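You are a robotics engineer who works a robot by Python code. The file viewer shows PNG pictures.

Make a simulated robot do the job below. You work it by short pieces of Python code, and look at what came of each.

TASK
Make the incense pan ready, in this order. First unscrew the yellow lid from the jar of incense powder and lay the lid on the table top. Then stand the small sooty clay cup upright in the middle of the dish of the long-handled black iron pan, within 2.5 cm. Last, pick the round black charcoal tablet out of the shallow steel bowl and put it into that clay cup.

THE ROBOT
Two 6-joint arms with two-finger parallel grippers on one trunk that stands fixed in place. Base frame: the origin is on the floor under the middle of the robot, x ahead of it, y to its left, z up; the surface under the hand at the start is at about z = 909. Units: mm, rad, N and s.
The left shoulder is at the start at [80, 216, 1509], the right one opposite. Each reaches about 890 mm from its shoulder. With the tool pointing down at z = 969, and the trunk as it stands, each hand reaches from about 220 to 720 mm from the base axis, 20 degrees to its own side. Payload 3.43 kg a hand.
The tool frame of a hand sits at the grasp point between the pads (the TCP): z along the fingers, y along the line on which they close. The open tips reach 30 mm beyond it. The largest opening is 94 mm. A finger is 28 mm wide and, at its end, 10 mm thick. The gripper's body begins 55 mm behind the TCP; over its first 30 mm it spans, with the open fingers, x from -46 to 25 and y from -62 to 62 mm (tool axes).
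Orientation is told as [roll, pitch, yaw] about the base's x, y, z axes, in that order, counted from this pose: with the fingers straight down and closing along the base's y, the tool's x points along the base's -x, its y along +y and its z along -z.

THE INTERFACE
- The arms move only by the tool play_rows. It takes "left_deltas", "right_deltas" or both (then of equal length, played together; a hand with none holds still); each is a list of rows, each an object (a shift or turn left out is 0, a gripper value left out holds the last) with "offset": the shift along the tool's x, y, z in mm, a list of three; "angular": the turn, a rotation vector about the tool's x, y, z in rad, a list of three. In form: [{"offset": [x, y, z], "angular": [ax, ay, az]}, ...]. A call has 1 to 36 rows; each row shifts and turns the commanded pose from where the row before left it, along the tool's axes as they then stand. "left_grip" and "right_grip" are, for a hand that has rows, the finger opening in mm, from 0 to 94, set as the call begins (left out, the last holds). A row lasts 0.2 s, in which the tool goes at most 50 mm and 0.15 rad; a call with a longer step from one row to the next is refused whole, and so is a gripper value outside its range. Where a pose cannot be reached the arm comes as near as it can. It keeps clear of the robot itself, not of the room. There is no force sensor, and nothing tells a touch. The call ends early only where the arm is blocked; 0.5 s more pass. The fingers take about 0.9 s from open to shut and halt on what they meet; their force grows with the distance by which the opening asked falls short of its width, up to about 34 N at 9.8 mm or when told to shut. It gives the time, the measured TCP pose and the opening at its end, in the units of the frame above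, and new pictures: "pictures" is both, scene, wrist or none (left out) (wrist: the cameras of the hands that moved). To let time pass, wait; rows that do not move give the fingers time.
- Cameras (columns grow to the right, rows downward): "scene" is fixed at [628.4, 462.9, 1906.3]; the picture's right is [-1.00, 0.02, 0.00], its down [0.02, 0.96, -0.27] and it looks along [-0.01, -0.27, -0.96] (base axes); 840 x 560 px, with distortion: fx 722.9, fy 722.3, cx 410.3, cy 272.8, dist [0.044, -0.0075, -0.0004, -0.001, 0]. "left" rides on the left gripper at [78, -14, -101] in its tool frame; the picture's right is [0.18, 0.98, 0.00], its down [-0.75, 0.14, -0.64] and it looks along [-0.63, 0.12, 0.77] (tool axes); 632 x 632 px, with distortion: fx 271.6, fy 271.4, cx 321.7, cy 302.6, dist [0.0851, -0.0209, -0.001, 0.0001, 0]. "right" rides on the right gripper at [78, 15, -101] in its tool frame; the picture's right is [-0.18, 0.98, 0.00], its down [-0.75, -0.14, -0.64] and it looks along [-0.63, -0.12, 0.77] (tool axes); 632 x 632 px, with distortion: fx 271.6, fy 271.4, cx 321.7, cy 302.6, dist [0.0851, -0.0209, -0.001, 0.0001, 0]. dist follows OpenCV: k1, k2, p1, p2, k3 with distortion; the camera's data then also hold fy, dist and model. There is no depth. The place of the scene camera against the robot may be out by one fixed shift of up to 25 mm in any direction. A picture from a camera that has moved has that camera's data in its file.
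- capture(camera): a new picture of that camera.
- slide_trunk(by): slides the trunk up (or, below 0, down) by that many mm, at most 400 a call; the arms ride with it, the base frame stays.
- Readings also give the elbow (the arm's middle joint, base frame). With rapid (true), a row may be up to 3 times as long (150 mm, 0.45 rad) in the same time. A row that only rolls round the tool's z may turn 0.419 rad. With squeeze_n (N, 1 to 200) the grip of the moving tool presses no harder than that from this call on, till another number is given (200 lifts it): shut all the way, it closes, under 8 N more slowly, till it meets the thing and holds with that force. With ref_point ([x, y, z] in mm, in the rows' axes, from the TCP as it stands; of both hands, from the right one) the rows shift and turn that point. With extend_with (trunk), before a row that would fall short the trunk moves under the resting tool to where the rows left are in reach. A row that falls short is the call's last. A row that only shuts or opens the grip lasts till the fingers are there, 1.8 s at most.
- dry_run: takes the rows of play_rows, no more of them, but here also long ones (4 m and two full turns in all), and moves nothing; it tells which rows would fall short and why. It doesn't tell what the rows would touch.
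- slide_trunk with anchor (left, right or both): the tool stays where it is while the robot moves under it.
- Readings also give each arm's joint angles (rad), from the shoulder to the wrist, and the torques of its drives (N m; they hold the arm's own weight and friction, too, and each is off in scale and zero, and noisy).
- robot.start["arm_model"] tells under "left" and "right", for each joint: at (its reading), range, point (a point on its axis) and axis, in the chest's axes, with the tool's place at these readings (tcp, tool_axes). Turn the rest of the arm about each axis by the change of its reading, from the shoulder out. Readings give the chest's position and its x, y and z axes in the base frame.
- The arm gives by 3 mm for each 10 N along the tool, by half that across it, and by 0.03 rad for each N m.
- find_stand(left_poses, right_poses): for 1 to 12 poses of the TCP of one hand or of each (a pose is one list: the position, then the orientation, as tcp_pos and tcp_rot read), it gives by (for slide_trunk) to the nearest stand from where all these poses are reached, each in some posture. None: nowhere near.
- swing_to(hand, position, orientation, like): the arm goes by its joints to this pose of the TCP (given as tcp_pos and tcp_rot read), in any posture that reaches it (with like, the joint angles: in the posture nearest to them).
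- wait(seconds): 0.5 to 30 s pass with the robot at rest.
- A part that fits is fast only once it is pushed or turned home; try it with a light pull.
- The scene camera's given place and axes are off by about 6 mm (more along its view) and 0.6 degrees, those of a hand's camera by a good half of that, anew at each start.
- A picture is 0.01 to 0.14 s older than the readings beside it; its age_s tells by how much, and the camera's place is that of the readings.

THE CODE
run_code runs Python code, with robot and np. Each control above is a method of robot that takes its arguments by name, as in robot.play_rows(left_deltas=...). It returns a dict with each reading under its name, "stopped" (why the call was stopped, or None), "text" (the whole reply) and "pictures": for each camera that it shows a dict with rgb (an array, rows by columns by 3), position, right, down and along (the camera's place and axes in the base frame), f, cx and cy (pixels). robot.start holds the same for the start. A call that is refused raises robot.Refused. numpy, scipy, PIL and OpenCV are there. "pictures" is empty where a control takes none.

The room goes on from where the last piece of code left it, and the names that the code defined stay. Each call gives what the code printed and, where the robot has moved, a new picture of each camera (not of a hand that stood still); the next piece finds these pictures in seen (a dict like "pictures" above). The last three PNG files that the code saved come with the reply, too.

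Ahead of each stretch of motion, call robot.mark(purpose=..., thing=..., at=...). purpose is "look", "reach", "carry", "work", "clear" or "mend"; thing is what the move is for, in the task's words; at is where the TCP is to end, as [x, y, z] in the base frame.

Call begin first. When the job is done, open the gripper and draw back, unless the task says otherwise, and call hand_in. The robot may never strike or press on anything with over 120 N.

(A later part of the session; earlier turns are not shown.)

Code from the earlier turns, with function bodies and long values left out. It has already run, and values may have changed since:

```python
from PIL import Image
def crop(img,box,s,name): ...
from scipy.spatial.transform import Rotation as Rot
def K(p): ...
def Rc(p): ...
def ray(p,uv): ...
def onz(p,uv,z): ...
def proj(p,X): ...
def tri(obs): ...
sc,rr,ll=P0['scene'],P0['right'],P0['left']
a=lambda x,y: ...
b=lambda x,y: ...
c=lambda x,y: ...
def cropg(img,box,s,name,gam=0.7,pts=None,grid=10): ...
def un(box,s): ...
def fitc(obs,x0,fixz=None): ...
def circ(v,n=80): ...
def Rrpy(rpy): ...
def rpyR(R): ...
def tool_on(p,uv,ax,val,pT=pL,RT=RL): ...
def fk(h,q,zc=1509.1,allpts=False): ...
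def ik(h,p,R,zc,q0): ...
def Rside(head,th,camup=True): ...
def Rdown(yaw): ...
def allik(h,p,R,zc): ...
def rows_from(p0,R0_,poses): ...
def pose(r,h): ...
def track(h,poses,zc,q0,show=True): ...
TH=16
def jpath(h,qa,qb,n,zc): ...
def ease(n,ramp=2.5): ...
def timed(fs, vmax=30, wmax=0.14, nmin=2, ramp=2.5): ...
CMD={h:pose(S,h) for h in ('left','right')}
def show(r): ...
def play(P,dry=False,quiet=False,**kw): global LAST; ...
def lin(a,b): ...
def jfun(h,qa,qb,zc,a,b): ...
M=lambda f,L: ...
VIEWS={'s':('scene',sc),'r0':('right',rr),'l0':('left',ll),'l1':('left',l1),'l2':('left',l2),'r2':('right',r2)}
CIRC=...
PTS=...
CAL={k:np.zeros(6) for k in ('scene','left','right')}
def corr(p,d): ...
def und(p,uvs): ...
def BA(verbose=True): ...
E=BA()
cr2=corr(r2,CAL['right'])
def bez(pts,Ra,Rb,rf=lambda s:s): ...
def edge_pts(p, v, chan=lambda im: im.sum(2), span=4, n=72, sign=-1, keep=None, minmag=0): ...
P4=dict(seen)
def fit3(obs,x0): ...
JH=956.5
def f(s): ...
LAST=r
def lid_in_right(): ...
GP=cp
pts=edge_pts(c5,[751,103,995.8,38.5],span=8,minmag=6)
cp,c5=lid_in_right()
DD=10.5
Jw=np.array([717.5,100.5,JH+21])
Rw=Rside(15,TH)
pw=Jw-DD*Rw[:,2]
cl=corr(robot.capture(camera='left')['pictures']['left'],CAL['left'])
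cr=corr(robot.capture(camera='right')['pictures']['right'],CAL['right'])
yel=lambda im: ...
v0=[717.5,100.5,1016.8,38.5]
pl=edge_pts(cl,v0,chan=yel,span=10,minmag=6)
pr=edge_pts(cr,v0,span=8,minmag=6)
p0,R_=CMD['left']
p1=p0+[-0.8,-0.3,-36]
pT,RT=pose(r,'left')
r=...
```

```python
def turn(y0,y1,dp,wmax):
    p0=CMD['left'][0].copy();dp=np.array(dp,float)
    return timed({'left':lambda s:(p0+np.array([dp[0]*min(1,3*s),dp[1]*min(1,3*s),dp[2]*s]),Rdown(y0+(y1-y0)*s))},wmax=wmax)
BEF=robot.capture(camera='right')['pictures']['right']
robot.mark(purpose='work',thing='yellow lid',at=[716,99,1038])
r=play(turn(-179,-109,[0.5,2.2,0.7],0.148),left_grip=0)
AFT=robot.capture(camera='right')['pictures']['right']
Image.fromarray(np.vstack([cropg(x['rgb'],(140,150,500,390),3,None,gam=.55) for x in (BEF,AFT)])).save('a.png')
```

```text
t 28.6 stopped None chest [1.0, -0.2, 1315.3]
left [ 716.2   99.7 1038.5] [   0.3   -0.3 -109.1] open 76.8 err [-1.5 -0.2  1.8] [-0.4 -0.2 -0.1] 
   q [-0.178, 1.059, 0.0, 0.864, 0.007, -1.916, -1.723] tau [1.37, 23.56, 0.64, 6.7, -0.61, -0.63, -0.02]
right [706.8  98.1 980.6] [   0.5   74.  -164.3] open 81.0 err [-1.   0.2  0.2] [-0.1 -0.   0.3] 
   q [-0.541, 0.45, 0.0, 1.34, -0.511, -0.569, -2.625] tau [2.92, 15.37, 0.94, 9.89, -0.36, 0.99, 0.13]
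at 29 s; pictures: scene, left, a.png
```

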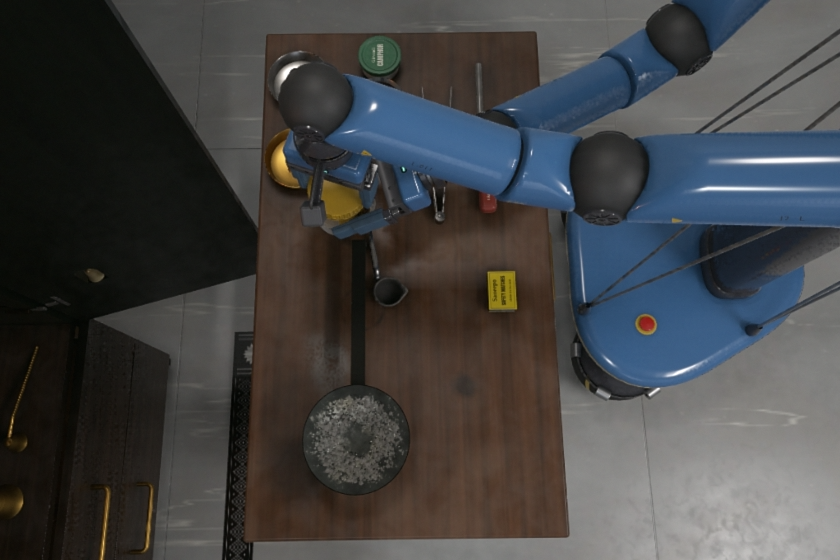

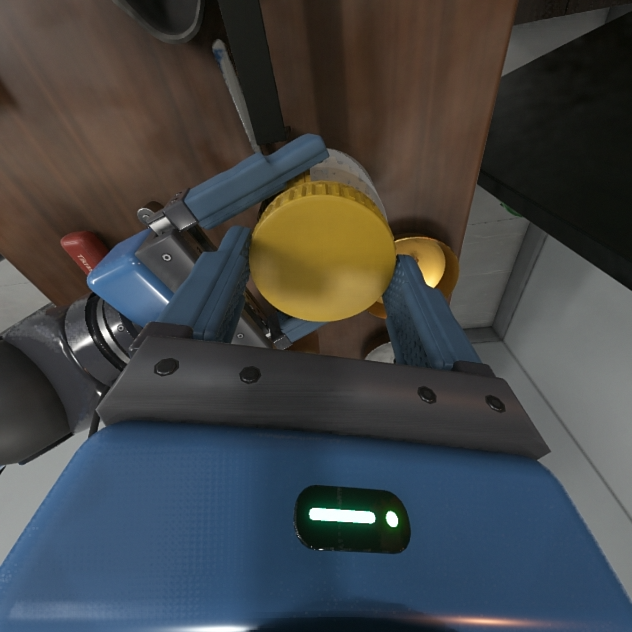

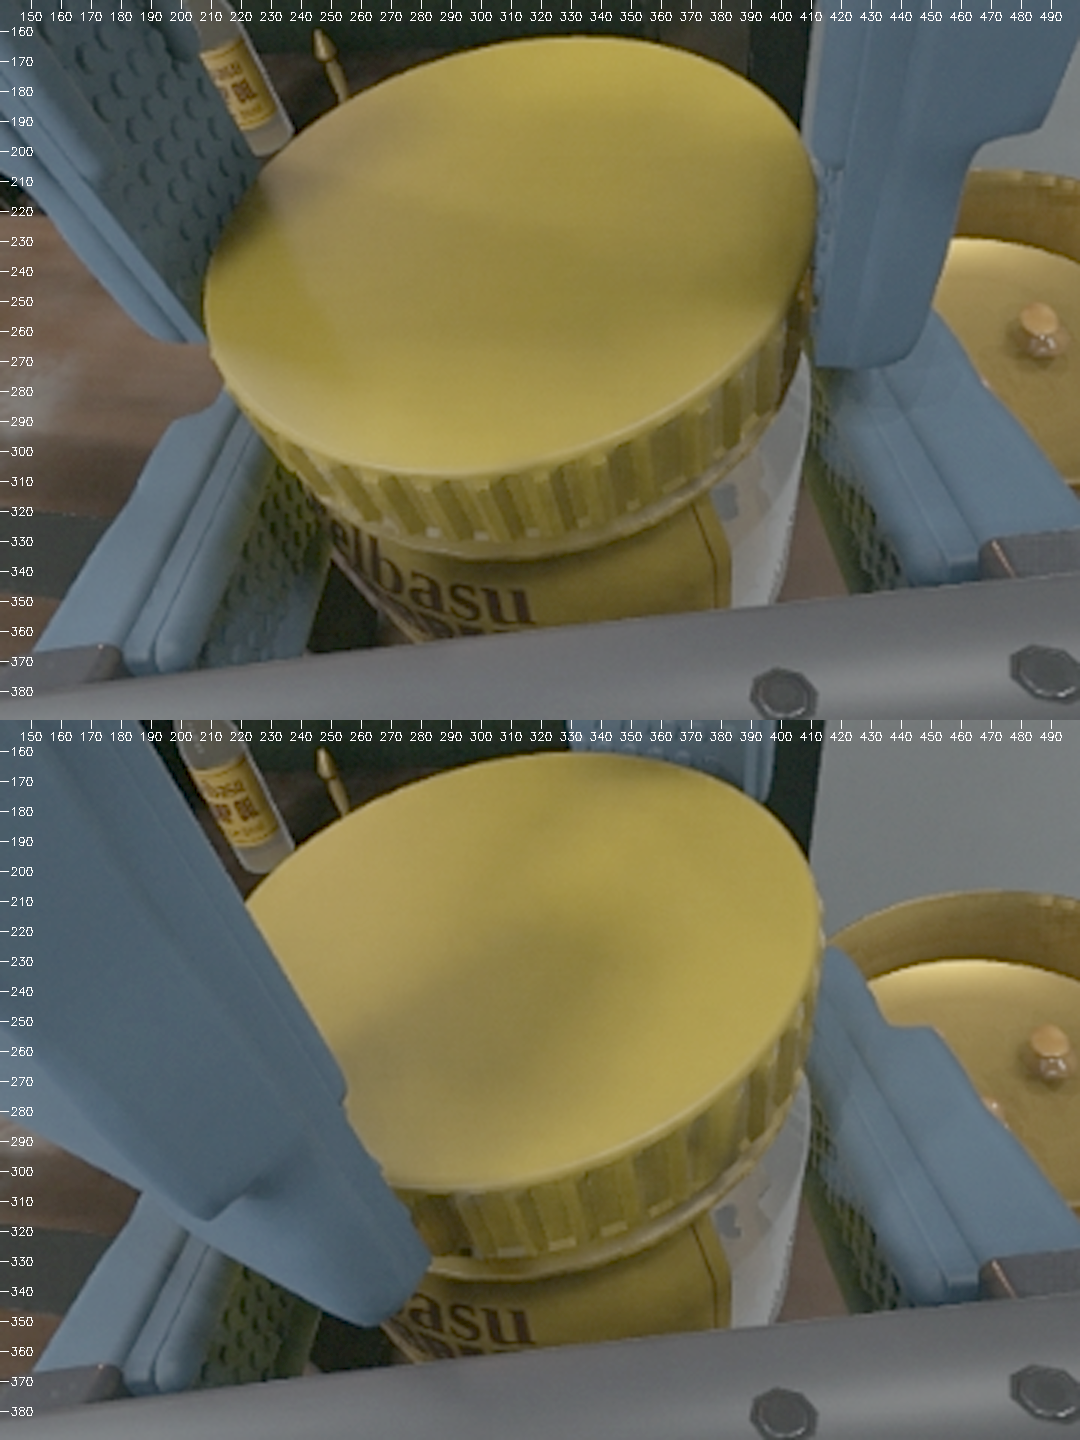

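```python
robot.mark(purpose='work',thing='yellow lid',at=[716,99,1041])
r=play(turn(-109,159,[0,-1.0,2.6],0.26),left_grip=0)
print([l for l in r['text'].split('\n') if 'allow' in l])
AFT2=robot.capture(camera='right')['pictures']['right']
Image.fromarray(np.vstack([cropg(x['rgb'],(140,130,500,370),3,None,gam=.55) for x in (BEF,AFT2)])).save('a.png')
```

```text
t 33.0 stopped None chest [1.0, -0.2, 1315.3]
left [ 716.2  100.  1040.1] [  0.1  -0.2 159.4] open 76.8 err [-1.5  1.1  0.8] [0.  0.2 0.4] 
   q [-0.18, 1.072, 0.0, 0.845, 0.0, -1.918, 2.96] tau [-0.63, 24.25, 0.33, 5.98, 0.2, 0.37, -0.01]
right [708.5  97.  980.4] [  -0.4   73.8 -165.4] open 81.0 err [ 0.7 -0.9  0. ] [ 0.1  0.2 -0. ] 
   q [-0.539, 0.452, 0.0, 1.339, -0.51, -0.572, -2.621] tau [-2.08, 15.65, 0.01, 10.92, -0.16, 2.22, -0.25]
["left joints allow a turn about the tool's z of: [5.934, 0.0]"]
at 33 s; pictures: scene, left, a.png
```

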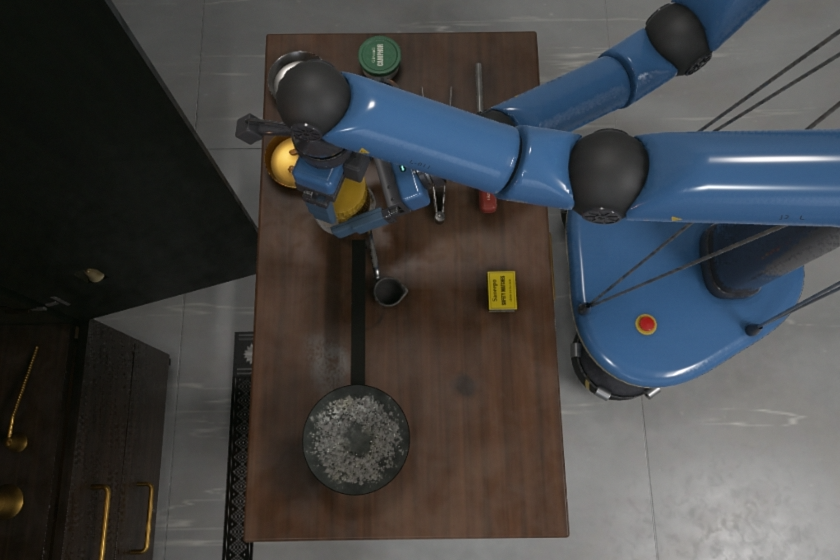

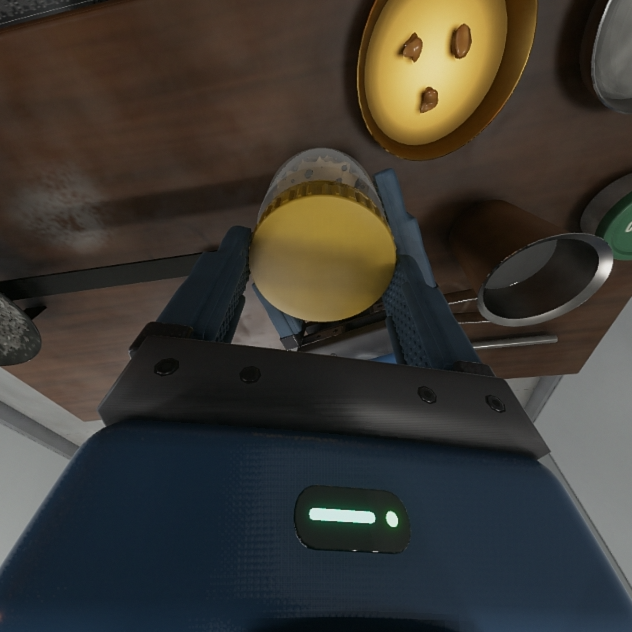

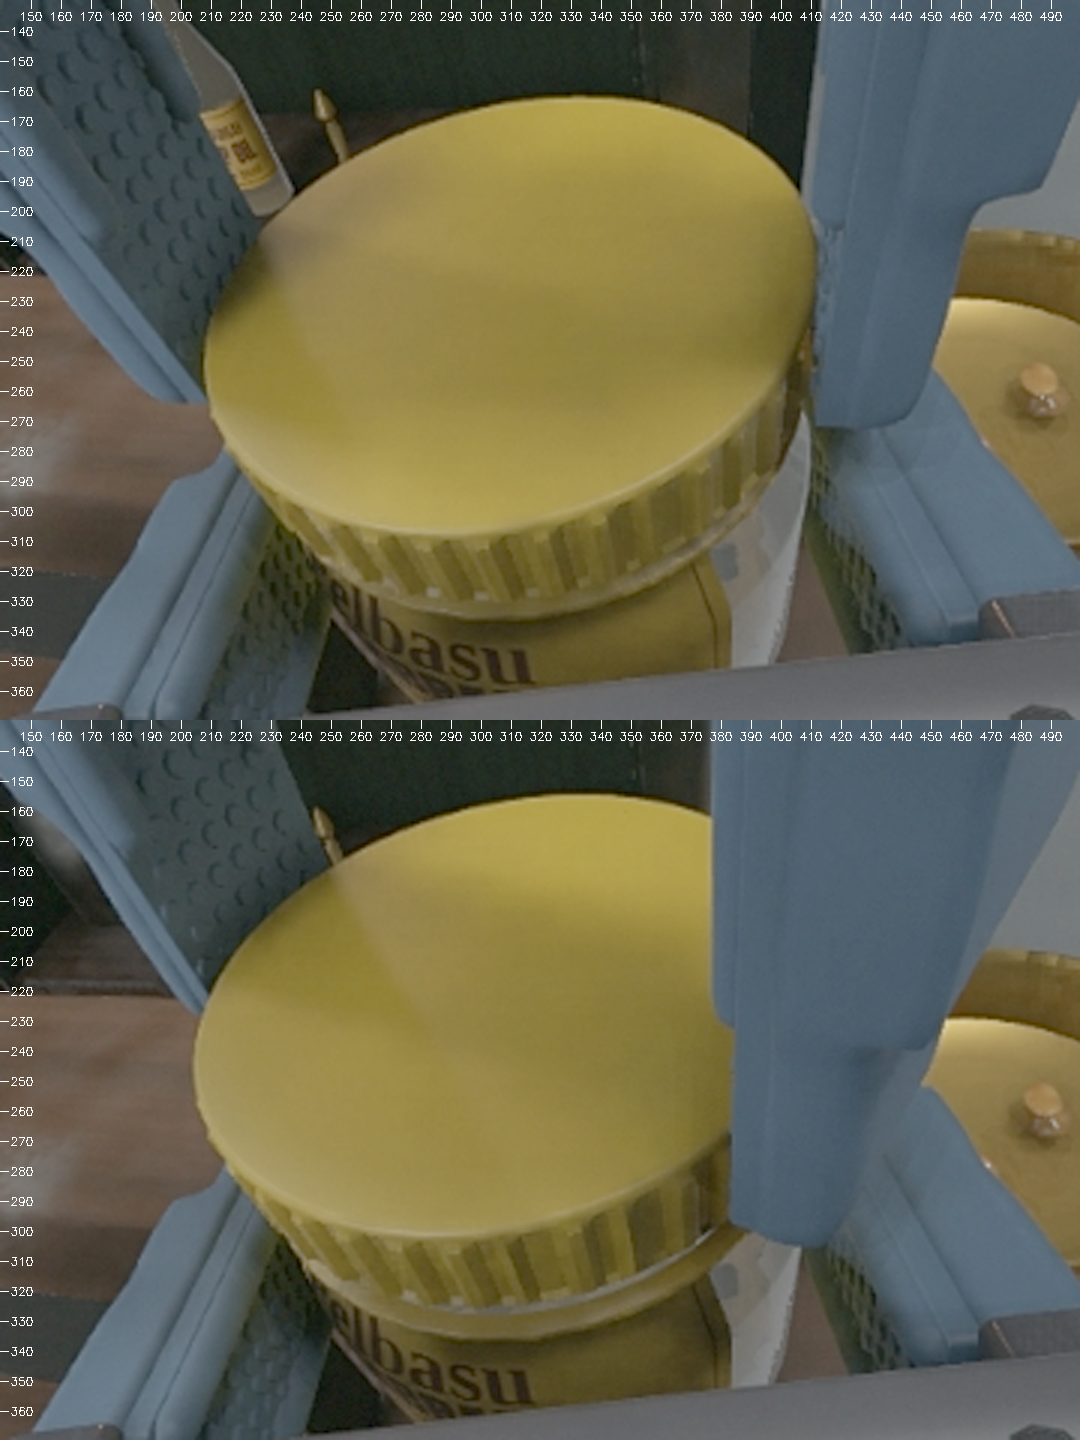

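```python
p0,R_=CMD['left']
robot.mark(purpose='work',thing='yellow lid',at=(p0+[0,0,4]).tolist())
r=play({'left':[(p0+[0,0,2],R_),(p0+[0,0,4],R_)]},left_grip=0)
AFT3=robot.capture(camera='right')['pictures']['right']
Image.fromarray(np.vstack([cropg(x['rgb'],(140,130,500,370),3,None,gam=.55) for x in (AFT2,AFT3)])).save('a.png')
```

```text
t 33.6 stopped None chest [0.9, -0.1, 1315.3]
left [ 716.4   99.  1043.9] [ -0.1  -0.2 159.2] open 76.8 err [-1.3  0.1  0.6] [0.1 0.1 0.2] 
   q [-0.182, 1.075, 0.0, 0.846, -0.002, -1.925, 2.96] tau [-0.3, 24.75, 0.61, 6.69, 0.13, 0.21, -0.01]
right [708.2  97.3 981.8] [  -0.2   74.  -165.1] open 81.0 err [ 0.4 -0.6  1.4] [ 0.1 -0.   0. ] 
   q [-0.539, 0.452, 0.0, 1.34, -0.513, -0.571, -2.62] tau [-1.09, 14.77, 0.1, 9.03, -0.05, 1.57, -0.11]
at 34 s; pictures: scene, left, a.png
```

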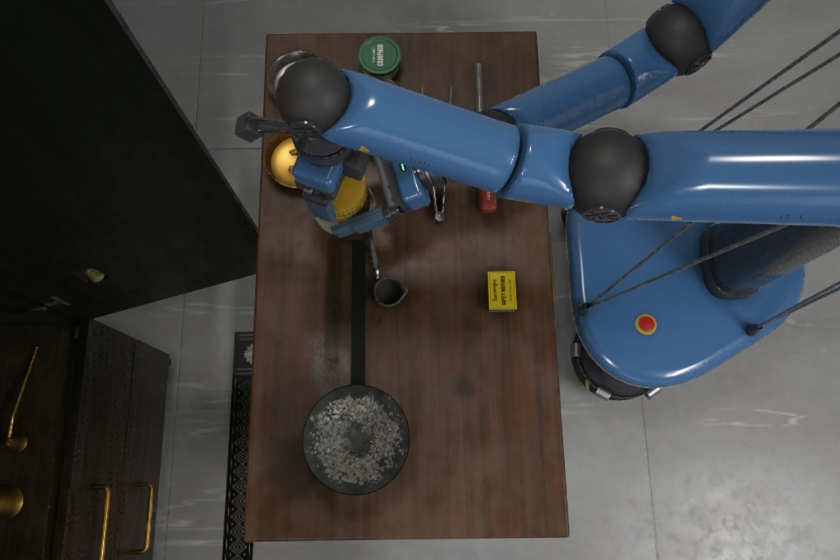

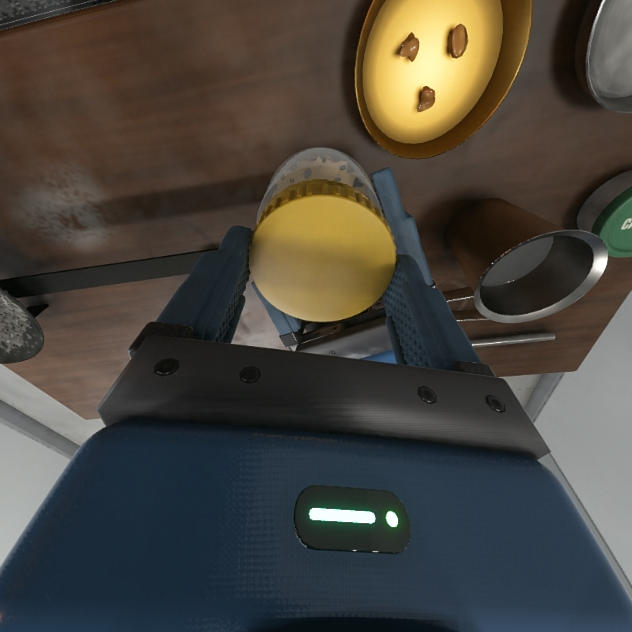

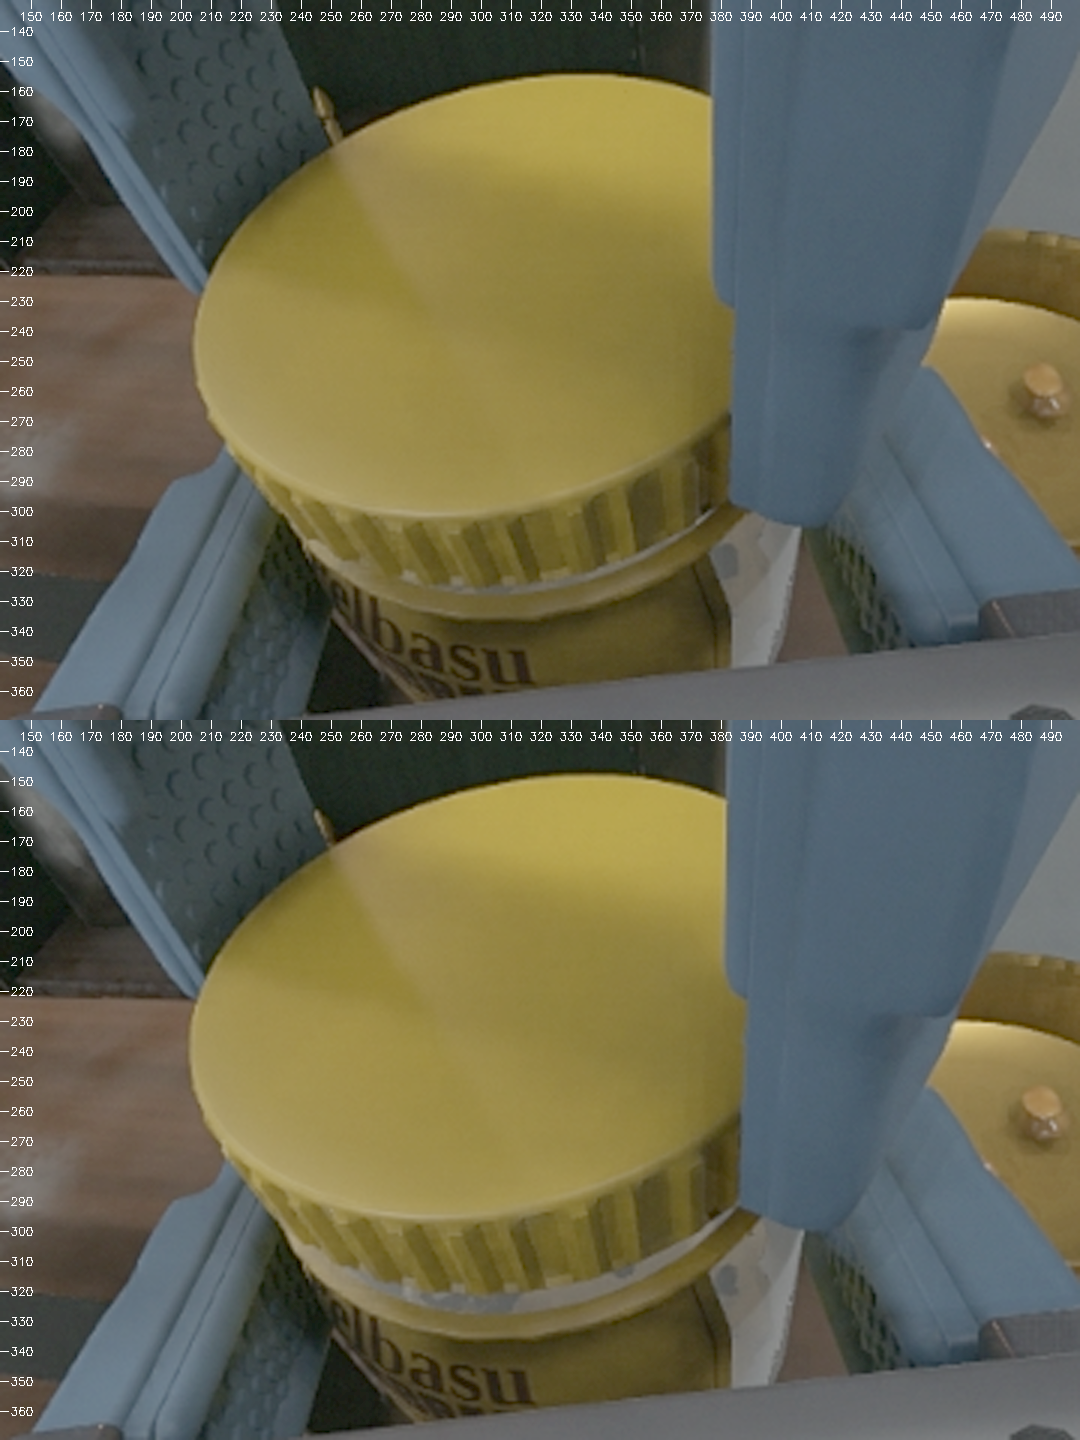

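```python
print('legs',onz(cr2,(92,286),908.7).round(),onz(cr2,(28,354),908.7).round())
cropg(cr2['rgb'],(0,210,200,400),5,'a.png',gam=.5)
ZC=1315.3
ql=np.array(LAST['left_joint angles'])
def Rlean(yaw,L,az):
    az=np.radians(az);return Rot.from_rotvec(np.radians(L)*np.array([np.sin(az),-np.cos(az),0])).as_matrix()@Rdown(yaw)
for xy in [(600,325),(612,318),(620,315),(626,310),(575,488)]:
    az=np.degrees(np.arctan2(xy[1]-215.6,xy[0]-79.7))
    for L in (0,2,4):
        q,e=ik('left',np.array([*xy,942.7]),Rlean(165,L,az),ZC,ql);print(xy,L,q.round(3),round(e,1))
```

```text
legs [738. 413. 909.] [653. 412. 909.]
(600, 325) 0 [ 0.207  0.58   0.     1.457  0.    -2.007  2.673] 9.0
(600, 325) 2 [ 0.207  0.565  0.     1.491  0.    -2.007  2.673] 4.3
(600, 325) 4 [ 0.207  0.551  0.     1.523  0.    -2.005  2.673] 0.0
(612, 318) 0 [ 0.19   0.615  0.     1.404  0.    -2.007  2.69 ] 3.9
(612, 318) 2 [ 0.19   0.599  0.     1.44   0.    -2.005  2.69 ] 0.0
(612, 318) 4 [ 0.19   0.579  0.     1.474  0.    -1.984  2.69 ] 0.0
(620, 315) 0 [ 0.182  0.639  0.     1.368  0.    -2.007  2.698] 0.1
(620, 315) 2 [ 0.182  0.619  0.     1.404  0.    -1.989  2.698] 0.0
(620, 315) 4 [ 0.182  0.599  0.     1.439  0.    -1.968  2.698] 0.0
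(626, 310) 0 [ 0.171  0.654  0.     1.342  0.    -1.996  2.709] 0.0
(626, 310) 2 [ 0.171  0.633  0.     1.379  0.    -1.977  2.709] 0.0
(626, 310) 4 [ 0.171  0.613  0.     1.414  0.    -1.958  2.709] 0.0
(575, 488) 0 [ 0.503  0.686  0.     1.283 -0.    -1.969  2.377] 0.0
(575, 488) 2 [ 0.503  0.665  0.     1.322 -0.    -1.952  2.377] 0.0
(575, 488) 4 [ 0.503  0.644  0.     1.359 -0.    -1.933  2.377] 0.0
at 34 s; pictures: a.png
```

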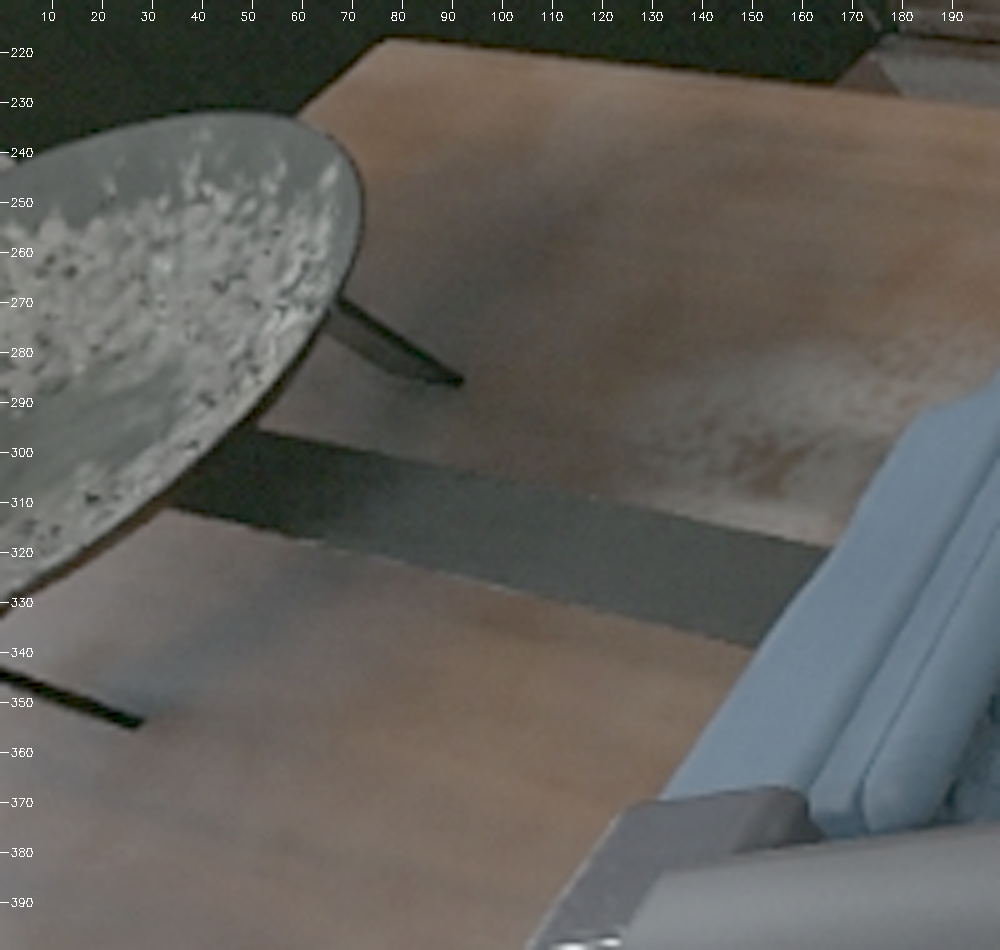

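```python
from scipy.interpolate import PchipInterpolator, CubicSpline
def spl(W,wts=None):
    W=np.array(W,float);d=np.linalg.norm(np.diff(W[:,:3],axis=0),axis=1)
    if wts is not None: d=d*np.array(wts)
    t=np.r_[0,np.cumsum(d)];return PchipInterpolator(t/t[-1],W)
p0=CMD['left'][0]
W=[[*p0,159,0,-10],[p0[0],p0[1]+1,p0[2]+17,159,0.5,-10],[708,165,1063,164,5,-5],[668,245,1035,170,11.5,3],[628,292,997,174,12,8],[613,304,962,175,7,9],[611,305,943.5,175,3.3,9]]
g=spl(W,[2.2,1,1,1,1.3,2.2])
fl=lambda s:(g(s)[:3],Rlean(*g(s)[3:]))
Plid=timed({'left':fl},vmax=30,wmax=.09)
print(len(Plid['left']));Q=track('left',Plid['left'],ZC,ql)
```

```text
17
left [ 718.   99. 1048.] [-0.18  1.08  0.    0.84  0.   -1.92  2.96] 0.0 elb [ 412.  155. 1179.]
left [ 718.   99. 1058.] [-0.18  1.09  0.    0.85  0.   -1.94  2.96] 0.0 elb [ 413.  155. 1181.]
left [ 717.  105. 1061.] [-0.17  1.08  0.    0.89  0.   -1.95  2.95] 0.0 elb [ 411.  158. 1177.]
left [ 714.  130. 1062.] [-0.13  1.03  0.    1.    0.   -1.98  2.95] 0.0 elb [ 406.  172. 1160.]
left [ 709.  160. 1063.] [-0.09  0.98  0.    1.11  0.   -2.01  2.94] 0.0 elb [ 399.  187. 1143.]
left [ 703.  182. 1061.] [-0.05  0.93  0.    1.2   0.   -2.01  2.94] 2.4 elb [ 392.  199. 1128.]
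left [ 693.  203. 1055.] [-0.02  0.87  0.    1.3   0.   -2.01  2.93] 3.3 elb [ 380.  210. 1109.]
left [ 682.  223. 1046.] [ 0.01  0.8   0.    1.39  0.   -2.01  2.92] 2.7 elb [ 366.  219. 1090.]
left [ 670.  242. 1037.] [ 0.04  0.75  0.    1.47 -0.   -2.01  2.92] 2.3 elb [ 353.  228. 1075.]
left [ 657.  260. 1026.] [ 0.08  0.7   0.    1.52 -0.   -2.01  2.91] 2.9 elb [ 341.  236. 1062.]
left [ 643.  277. 1014.] [ 0.11  0.65  0.    1.57 -0.   -2.01  2.91] 2.5 elb [ 327.  243. 1049.]
left [ 630.  290. 1000.] [ 0.13  0.61  0.    1.61 -0.   -2.01  2.9 ] 0.1 elb [ 315.  247. 1039.]
left [621. 298. 984.] [ 0.15  0.58  0.    1.61  0.   -2.    2.89] 0.0 elb [ 306.  250. 1032.]
left [614. 303. 968.] [ 0.16  0.57  0.    1.57  0.   -2.    2.89] 0.0 elb [ 303.  252. 1030.]
left [612. 305. 955.] [ 0.17  0.57  0.    1.53  0.   -2.    2.89] 0.0 elb [ 303.  253. 1030.]
left [611. 305. 946.] [ 0.17  0.57  0.    1.49  0.   -2.    2.89] 0.0 elb [ 305.  253. 1032.]
left [611. 305. 944.] [ 0.17  0.58  0.    1.48  0.   -2.    2.89] 0.0 elb [ 306.  254. 1032.]
at 34 s; pictures: none, as the robot has not moved
```

```python
W=[[*p0,159,0,-10],[p0[0],p0[1]+1,p0[2]+17,157,1.0,-10],[709,165,1062,161,8,-5],[670,245,1033,166,14.5,3],[630,291,995,170,14,8],[614,303,961,172,7.8,9],[612,305,943.8,172,3.8,9]]
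g=spl(W,[2.2,1,1,1,1.3,2.2])
Plid=timed({'left':fl},vmax=30,wmax=.09)
Q=track('left',Plid['left'],ZC,ql,show=False);print(np.array(Q)[:,5].round(3),np.array(Q)[:,6].round(2))
if np.array(Q)[:,5].min()>-2.004:
    robot.mark(purpose='carry',thing='yellow lid',at=[612,305,944])
    r=play(Plid,left_grip=0)
```

```text
[-1.92  -1.941 -1.952 -1.971 -1.983 -1.988 -1.985 -1.979 -1.975 -1.979
 -1.981 -1.974 -1.97  -1.985 -1.991 -1.993 -1.994] [2.94 2.92 2.92 2.91 2.89 2.88 2.87 2.86 2.85 2.84 2.83 2.83 2.83 2.84
 2.84 2.84 2.84]
t 37.3 stopped None chest [-0.7, -0.2, 1314.1]
left [610.4 305.2 946.3] [ -1.2   3.4 172.1] open 76.8 err [-1.6  0.2  2.5] [0.1 0.2 0.1] 
   q [0.168, 0.576, 0.0, 1.497, -0.002, -2.011, 2.836] tau [-0.27, 15.19, 0.39, 4.52, -0.08, -0.28, -0.1]
right [707.6  97.  981.5] [  -0.1   74.  -165.4] open 81.0 err [-0.2 -0.9  1.1] [ 0.   0.  -0.2] 
   q [-0.539, 0.45, 0.0, 1.34, -0.513, -0.571, -2.62] tau [-1.06, 14.34, -0.33, 9.85, -0.15, 1.77, -0.12]
at 37 s; pictures: scene, left
```

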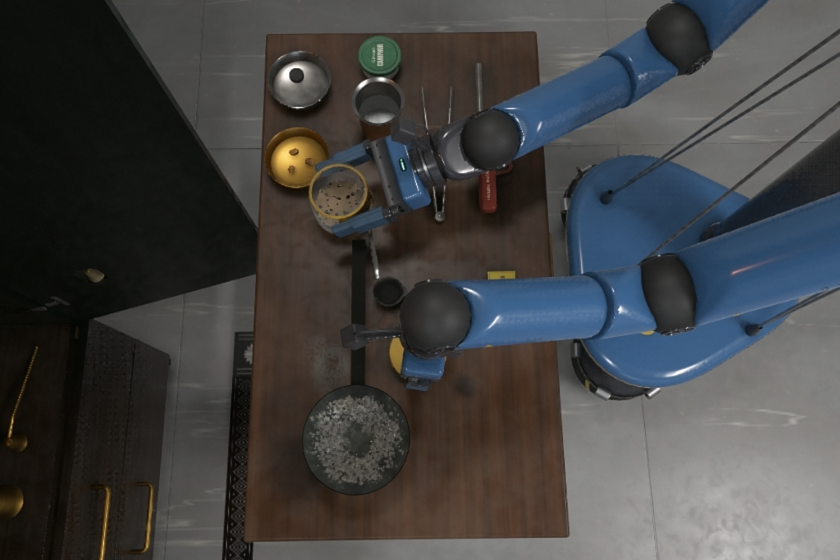

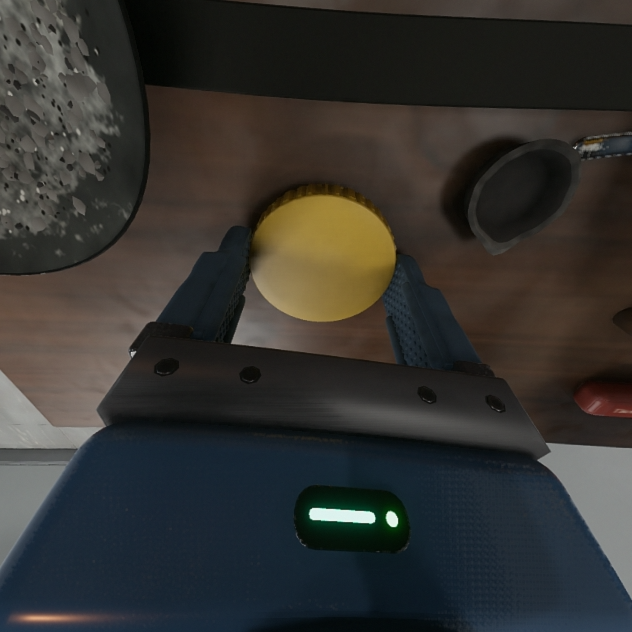

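```python
D=9.2
Rb=Rside(22,TH);Jb=np.array([782.5,130,JH-0.4]);pb=Jb-D*Rb[:,2]
p0,R_=CMD['right']
f=bez([p0,p0+(pb-p0)*[.7,.7,0],pb+[0,0,24],pb],R_,Rb,rf=lambda s:min(1,s*1.25))
P=timed({'right':f},vmax=13,ramp=3)
Q=track('right',P['right'],ZC,LAST['right_joint angles'])
robot.mark(purpose='carry',thing='jar of incense powder',at=pb.tolist())
r=play(P,right_grip=0)
```

```text
right [711.  99. 980.] [-0.54  0.47  0.    1.31 -0.51 -0.56 -2.62] 0.0 elb [ 248. -115. 1008.]
right [721. 103. 980.] [-0.53  0.49  0.    1.26 -0.5  -0.53 -2.63] 0.0 elb [ 256. -112. 1014.]
right [732. 108. 980.] [-0.52  0.53  0.    1.2  -0.48 -0.5  -2.65] 0.0 elb [ 267. -108. 1022.]
right [742. 113. 980.] [-0.52  0.57  0.    1.14 -0.46 -0.47 -2.67] 0.0 elb [ 277. -104. 1030.]
right [751. 117. 980.] [-0.51  0.6   0.    1.08 -0.44 -0.43 -2.69] 0.0 elb [ 285. -101. 1037.]
right [758. 120. 979.] [-0.5   0.63  0.    1.03 -0.41 -0.4  -2.71] 0.0 elb [ 292.  -99. 1044.]
right [764. 122. 977.] [-0.5   0.65  0.    0.99 -0.38 -0.37 -2.74] 0.0 elb [ 299.  -98. 1049.]
right [769. 124. 974.] [-0.49  0.67  0.    0.94 -0.35 -0.34 -2.78] 0.0 elb [ 304.  -97. 1054.]
right [772. 126. 970.] [-0.48  0.68  0.    0.91 -0.32 -0.31 -2.81] 0.0 elb [ 308.  -96. 1058.]
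right [774. 126. 965.] [-0.48  0.69  0.    0.87 -0.34 -0.29 -2.79] 0.0 elb [ 310.  -95. 1060.]
right [774. 127. 960.] [-0.48  0.7   0.    0.85 -0.36 -0.27 -2.76] 0.0 elb [ 311.  -94. 1062.]
right [774. 127. 959.] [-0.48  0.7   0.    0.84 -0.37 -0.27 -2.75] 0.0 elb [ 312.  -94. 1062.]
t 40.0 stopped None chest [-0.7, 0.0, 1314.0]
left [609.9 305.3 946.1] [ -1.1   3.3 172.2] open 76.8 err [-2.1  0.3  2.3] [0.  0.4 0.2] 
   q [0.168, 0.576, 0.0, 1.497, -0.002, -2.012, 2.836] tau [-0.99, 15.05, 1.39, 5.31, 0.12, 0.15, -0.12]
right [774.2 126.  960.2] [  -0.2   74.1 -158.3] open 81.0 err [-0.1 -0.7  1.6] [ 0.1 -0.1 -0.1] 
   q [-0.482, 0.691, 0.0, 0.86, -0.36, -0.278, -2.766] tau [-1.12, 17.91, 0.61, 9.2, -0.06, 1.95, -0.09]
at 40 s; pictures: scene, right
```

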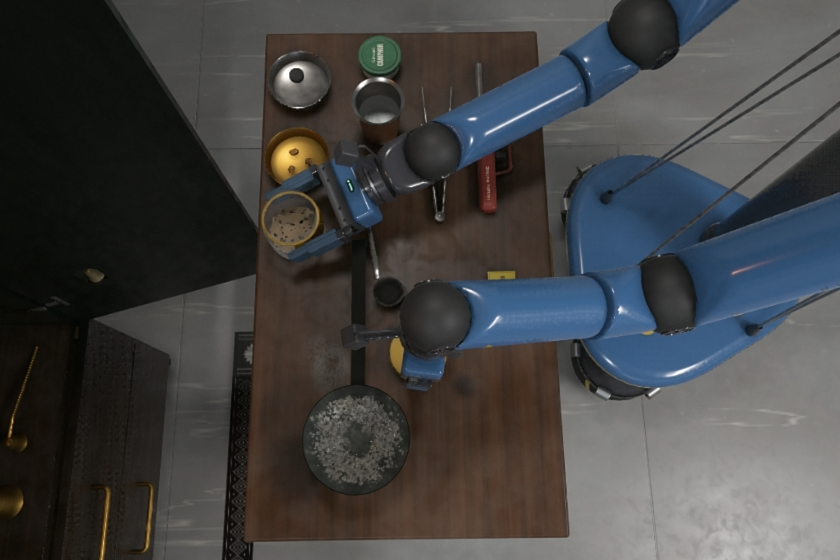

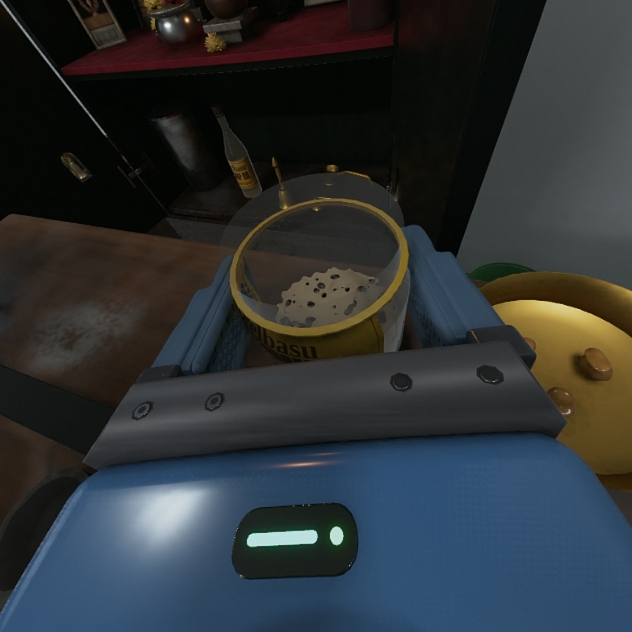

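```python
l6=robot.capture(camera='left')['pictures']['left'];cl6=corr(l6,CAL['left'])
cropg(l6['rgb'],(440,100,632,280),6,'a.png',gam=.45,pts=[proj(cl6,circ(E['cup']))])
cropg(l6['rgb'],(0,0,200,300),4,'b.png',gam=.6,pts=[proj(cl6,circ(E['pan']))])
cr0=corr(rr,CAL['right'])
print([onz(cr0,uv,0).round() for uv in [(2,68),(80,180),(160,300)]])
cropg(rr['rgb'],(0,0,320,400),3,'c.png',gam=.7,grid=20)
```

```text
[array([  383., -1116.,     0.]), array([  732., -1126.,     0.]), array([ 1376., -1168.,     0.])]
at 40 s; pictures: a.png, b.png, c.png
```

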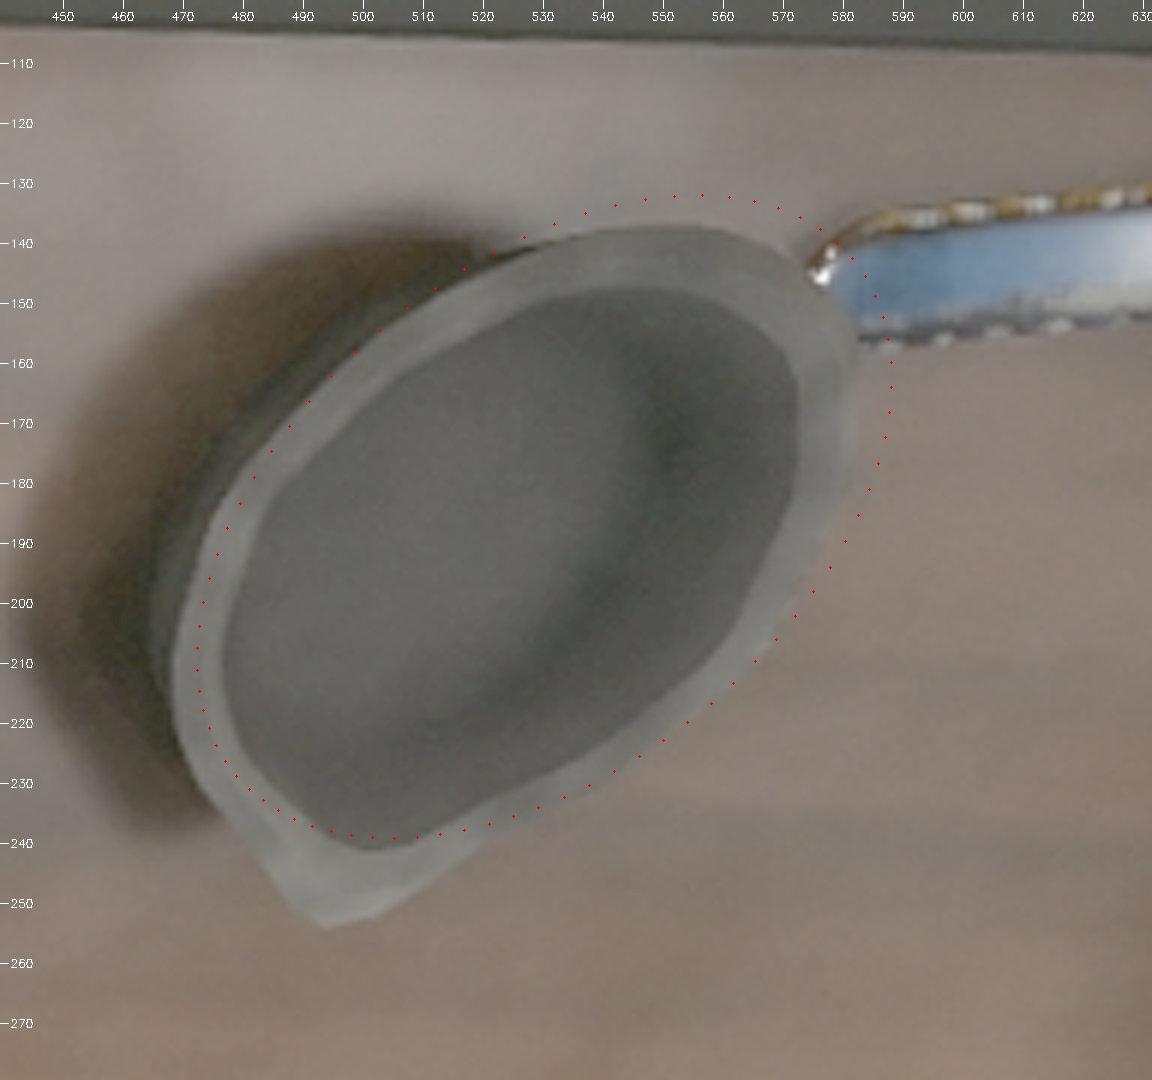

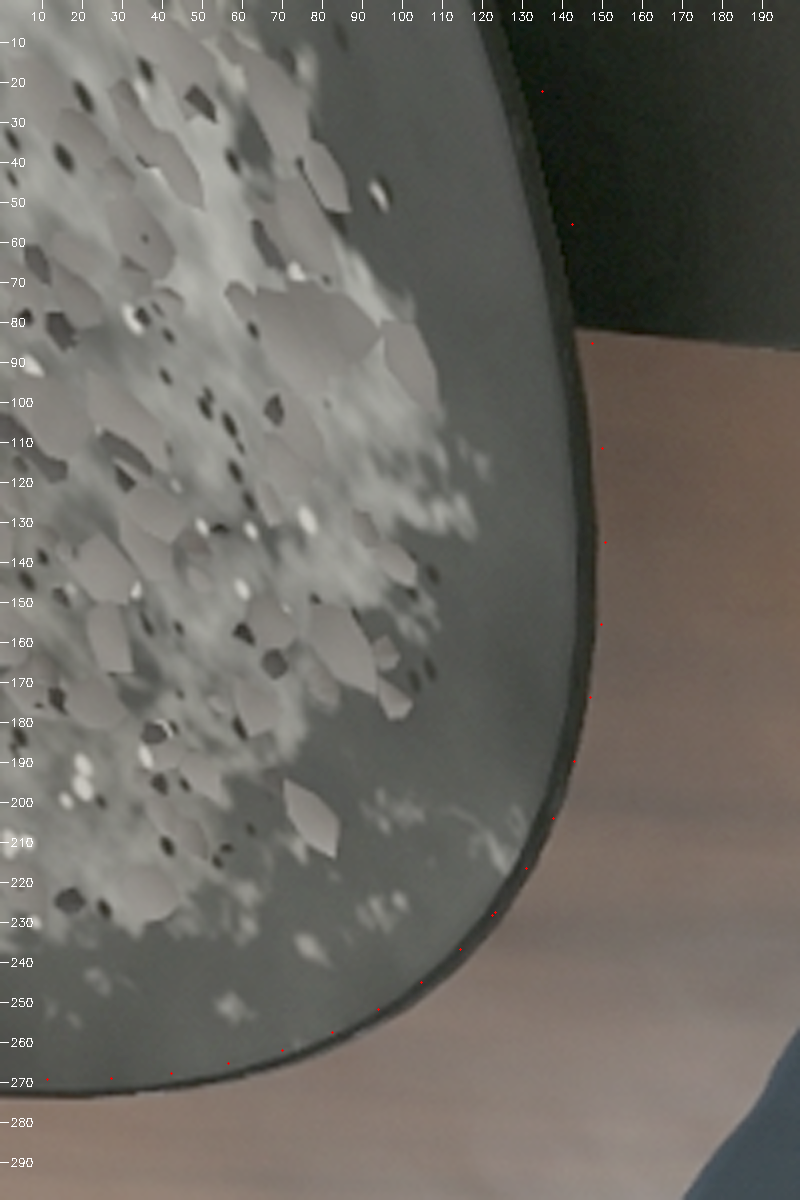

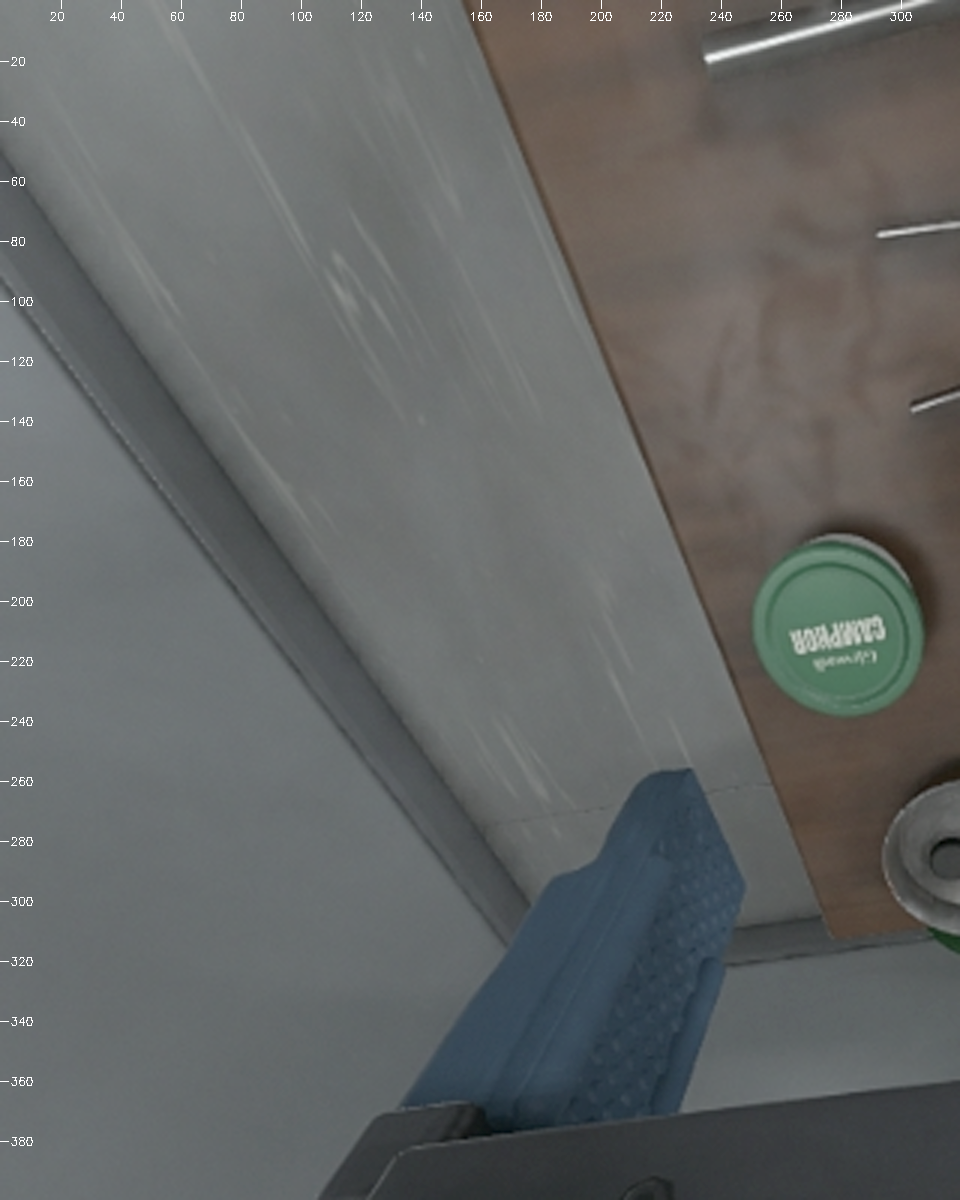

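```python
A=un((440,100),6);B=un((0,0),4)
VIEWS['l6']=('left',l6)
CIRC['cup'][1]['l6']=M(A,[(172,690),(185,590),(215,505),(290,410),(385,325),(480,265),(590,230),(690,226),(770,250),(830,290),(856,350),(855,450),(820,550),(770,635),(700,710),(620,772)])
CIRC['pan'][1]['l6']=M(B,[(503,30),(550,200),(580,360),(598,540),(590,700),(545,850),(470,960),(350,1040),(200,1085),(50,1098)])
PTS['spout'][1]['l6']=A(328,927)
VIEWS['l4']=('left',P4['left'])
A4=un((360,20),4)
CIRC['bowl'][1]['l4']=M(A4,[(1080,302),(980,325),(880,380),(790,460),(715,560),(662,660),(653,740),(690,805),(780,830),(880,810),(980,765),(1070,700)])
CIRC['bowlf'][1]['l4']=M(A4,[(690,755),(760,773),(850,755),(940,705),(1020,635),(1080,560)])
CIRC['brass'][1]['l4']=M(A4,[(105,400),(170,265),(260,160),(370,95),(470,75),(560,110),(620,190),(640,290),(615,420),(550,540),(460,635),(360,692),(270,707),(180,680)])
E=BA()
cl6=corr(l6,CAL['left'])
inner=M(A,[(222,660),(235,560),(275,485),(400,380),(530,302),(630,287),(720,305),(790,360),(797,480),(740,610),(660,700),(560,770)])
print('inner',fitc([(cl6,inner)],E['cup'],E['cup'][2]))
print('spoon end',[onz(cl6,A(*q),914).round(1) for q in [(880,210),(880,350),(1150,185),(1150,322)]])
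cropg(l6['rgb'],(440,100,632,280),6,'a.png',gam=.45,pts=[proj(cl6,circ(E['cup'])),proj(cl6,circ([*E['cup'][:2],917,19])),proj(cl6,circ([*E['cup'][:2],909,14]))])
```

```text
rms 0.67 max 4.2 table,tip [908.5  13.4  29.7]
scene [ 0.15 -0.1   0.35] [ 0.5 -2.   7.8]
left [-0.44 -0.12 -0.07] [-0.6  1.8 -2.7]
right [-0.48 -0.06  0.3 ] [-0.3 -0.7 -0.4]
lid [782.8 129.8 995.9  38.8]
cup [651.9 220.6 927.1  21.5]
pan [692.5 420.  966.5  67.5]
bowl [ 782.  -105.   933.1   47.1]
bowlf [ 781.7 -104.4  917.4   40.6]
tab [ 788.1 -120.3  920.9   11. ]
tumb [662.6 -34.4 994.9  36.6]
brass [782.   19.7 932.2  47.2]
hfar [701.  150.8 945. ]
hnear [682.5 150.5 944.8]
hfoot [700.7 152.  908.7]
spout [624.3 220.1 927. ]
c1 [ 837.5 -197.   908.1]
c2 [837.4 542.5 908.7]
hinge [577.8 111.  925. ]
pf1 [693.3 438.4 949.2]
pf2 [674.6 422.7 948.5]
res1 [791.9  31.5 916.4]
res2 [790.1   4.3 917. ]
inner (array([651.2, 221. , 927.1,  18.3]), 0.33)
spoon end [array([672.8, 198.2, 914. ]), array([664.3, 192.7, 914. ]), array([674.6, 181.1, 914. ]), array([666.5, 175.2, 914. ])]
at 40 s; pictures: a.png
```

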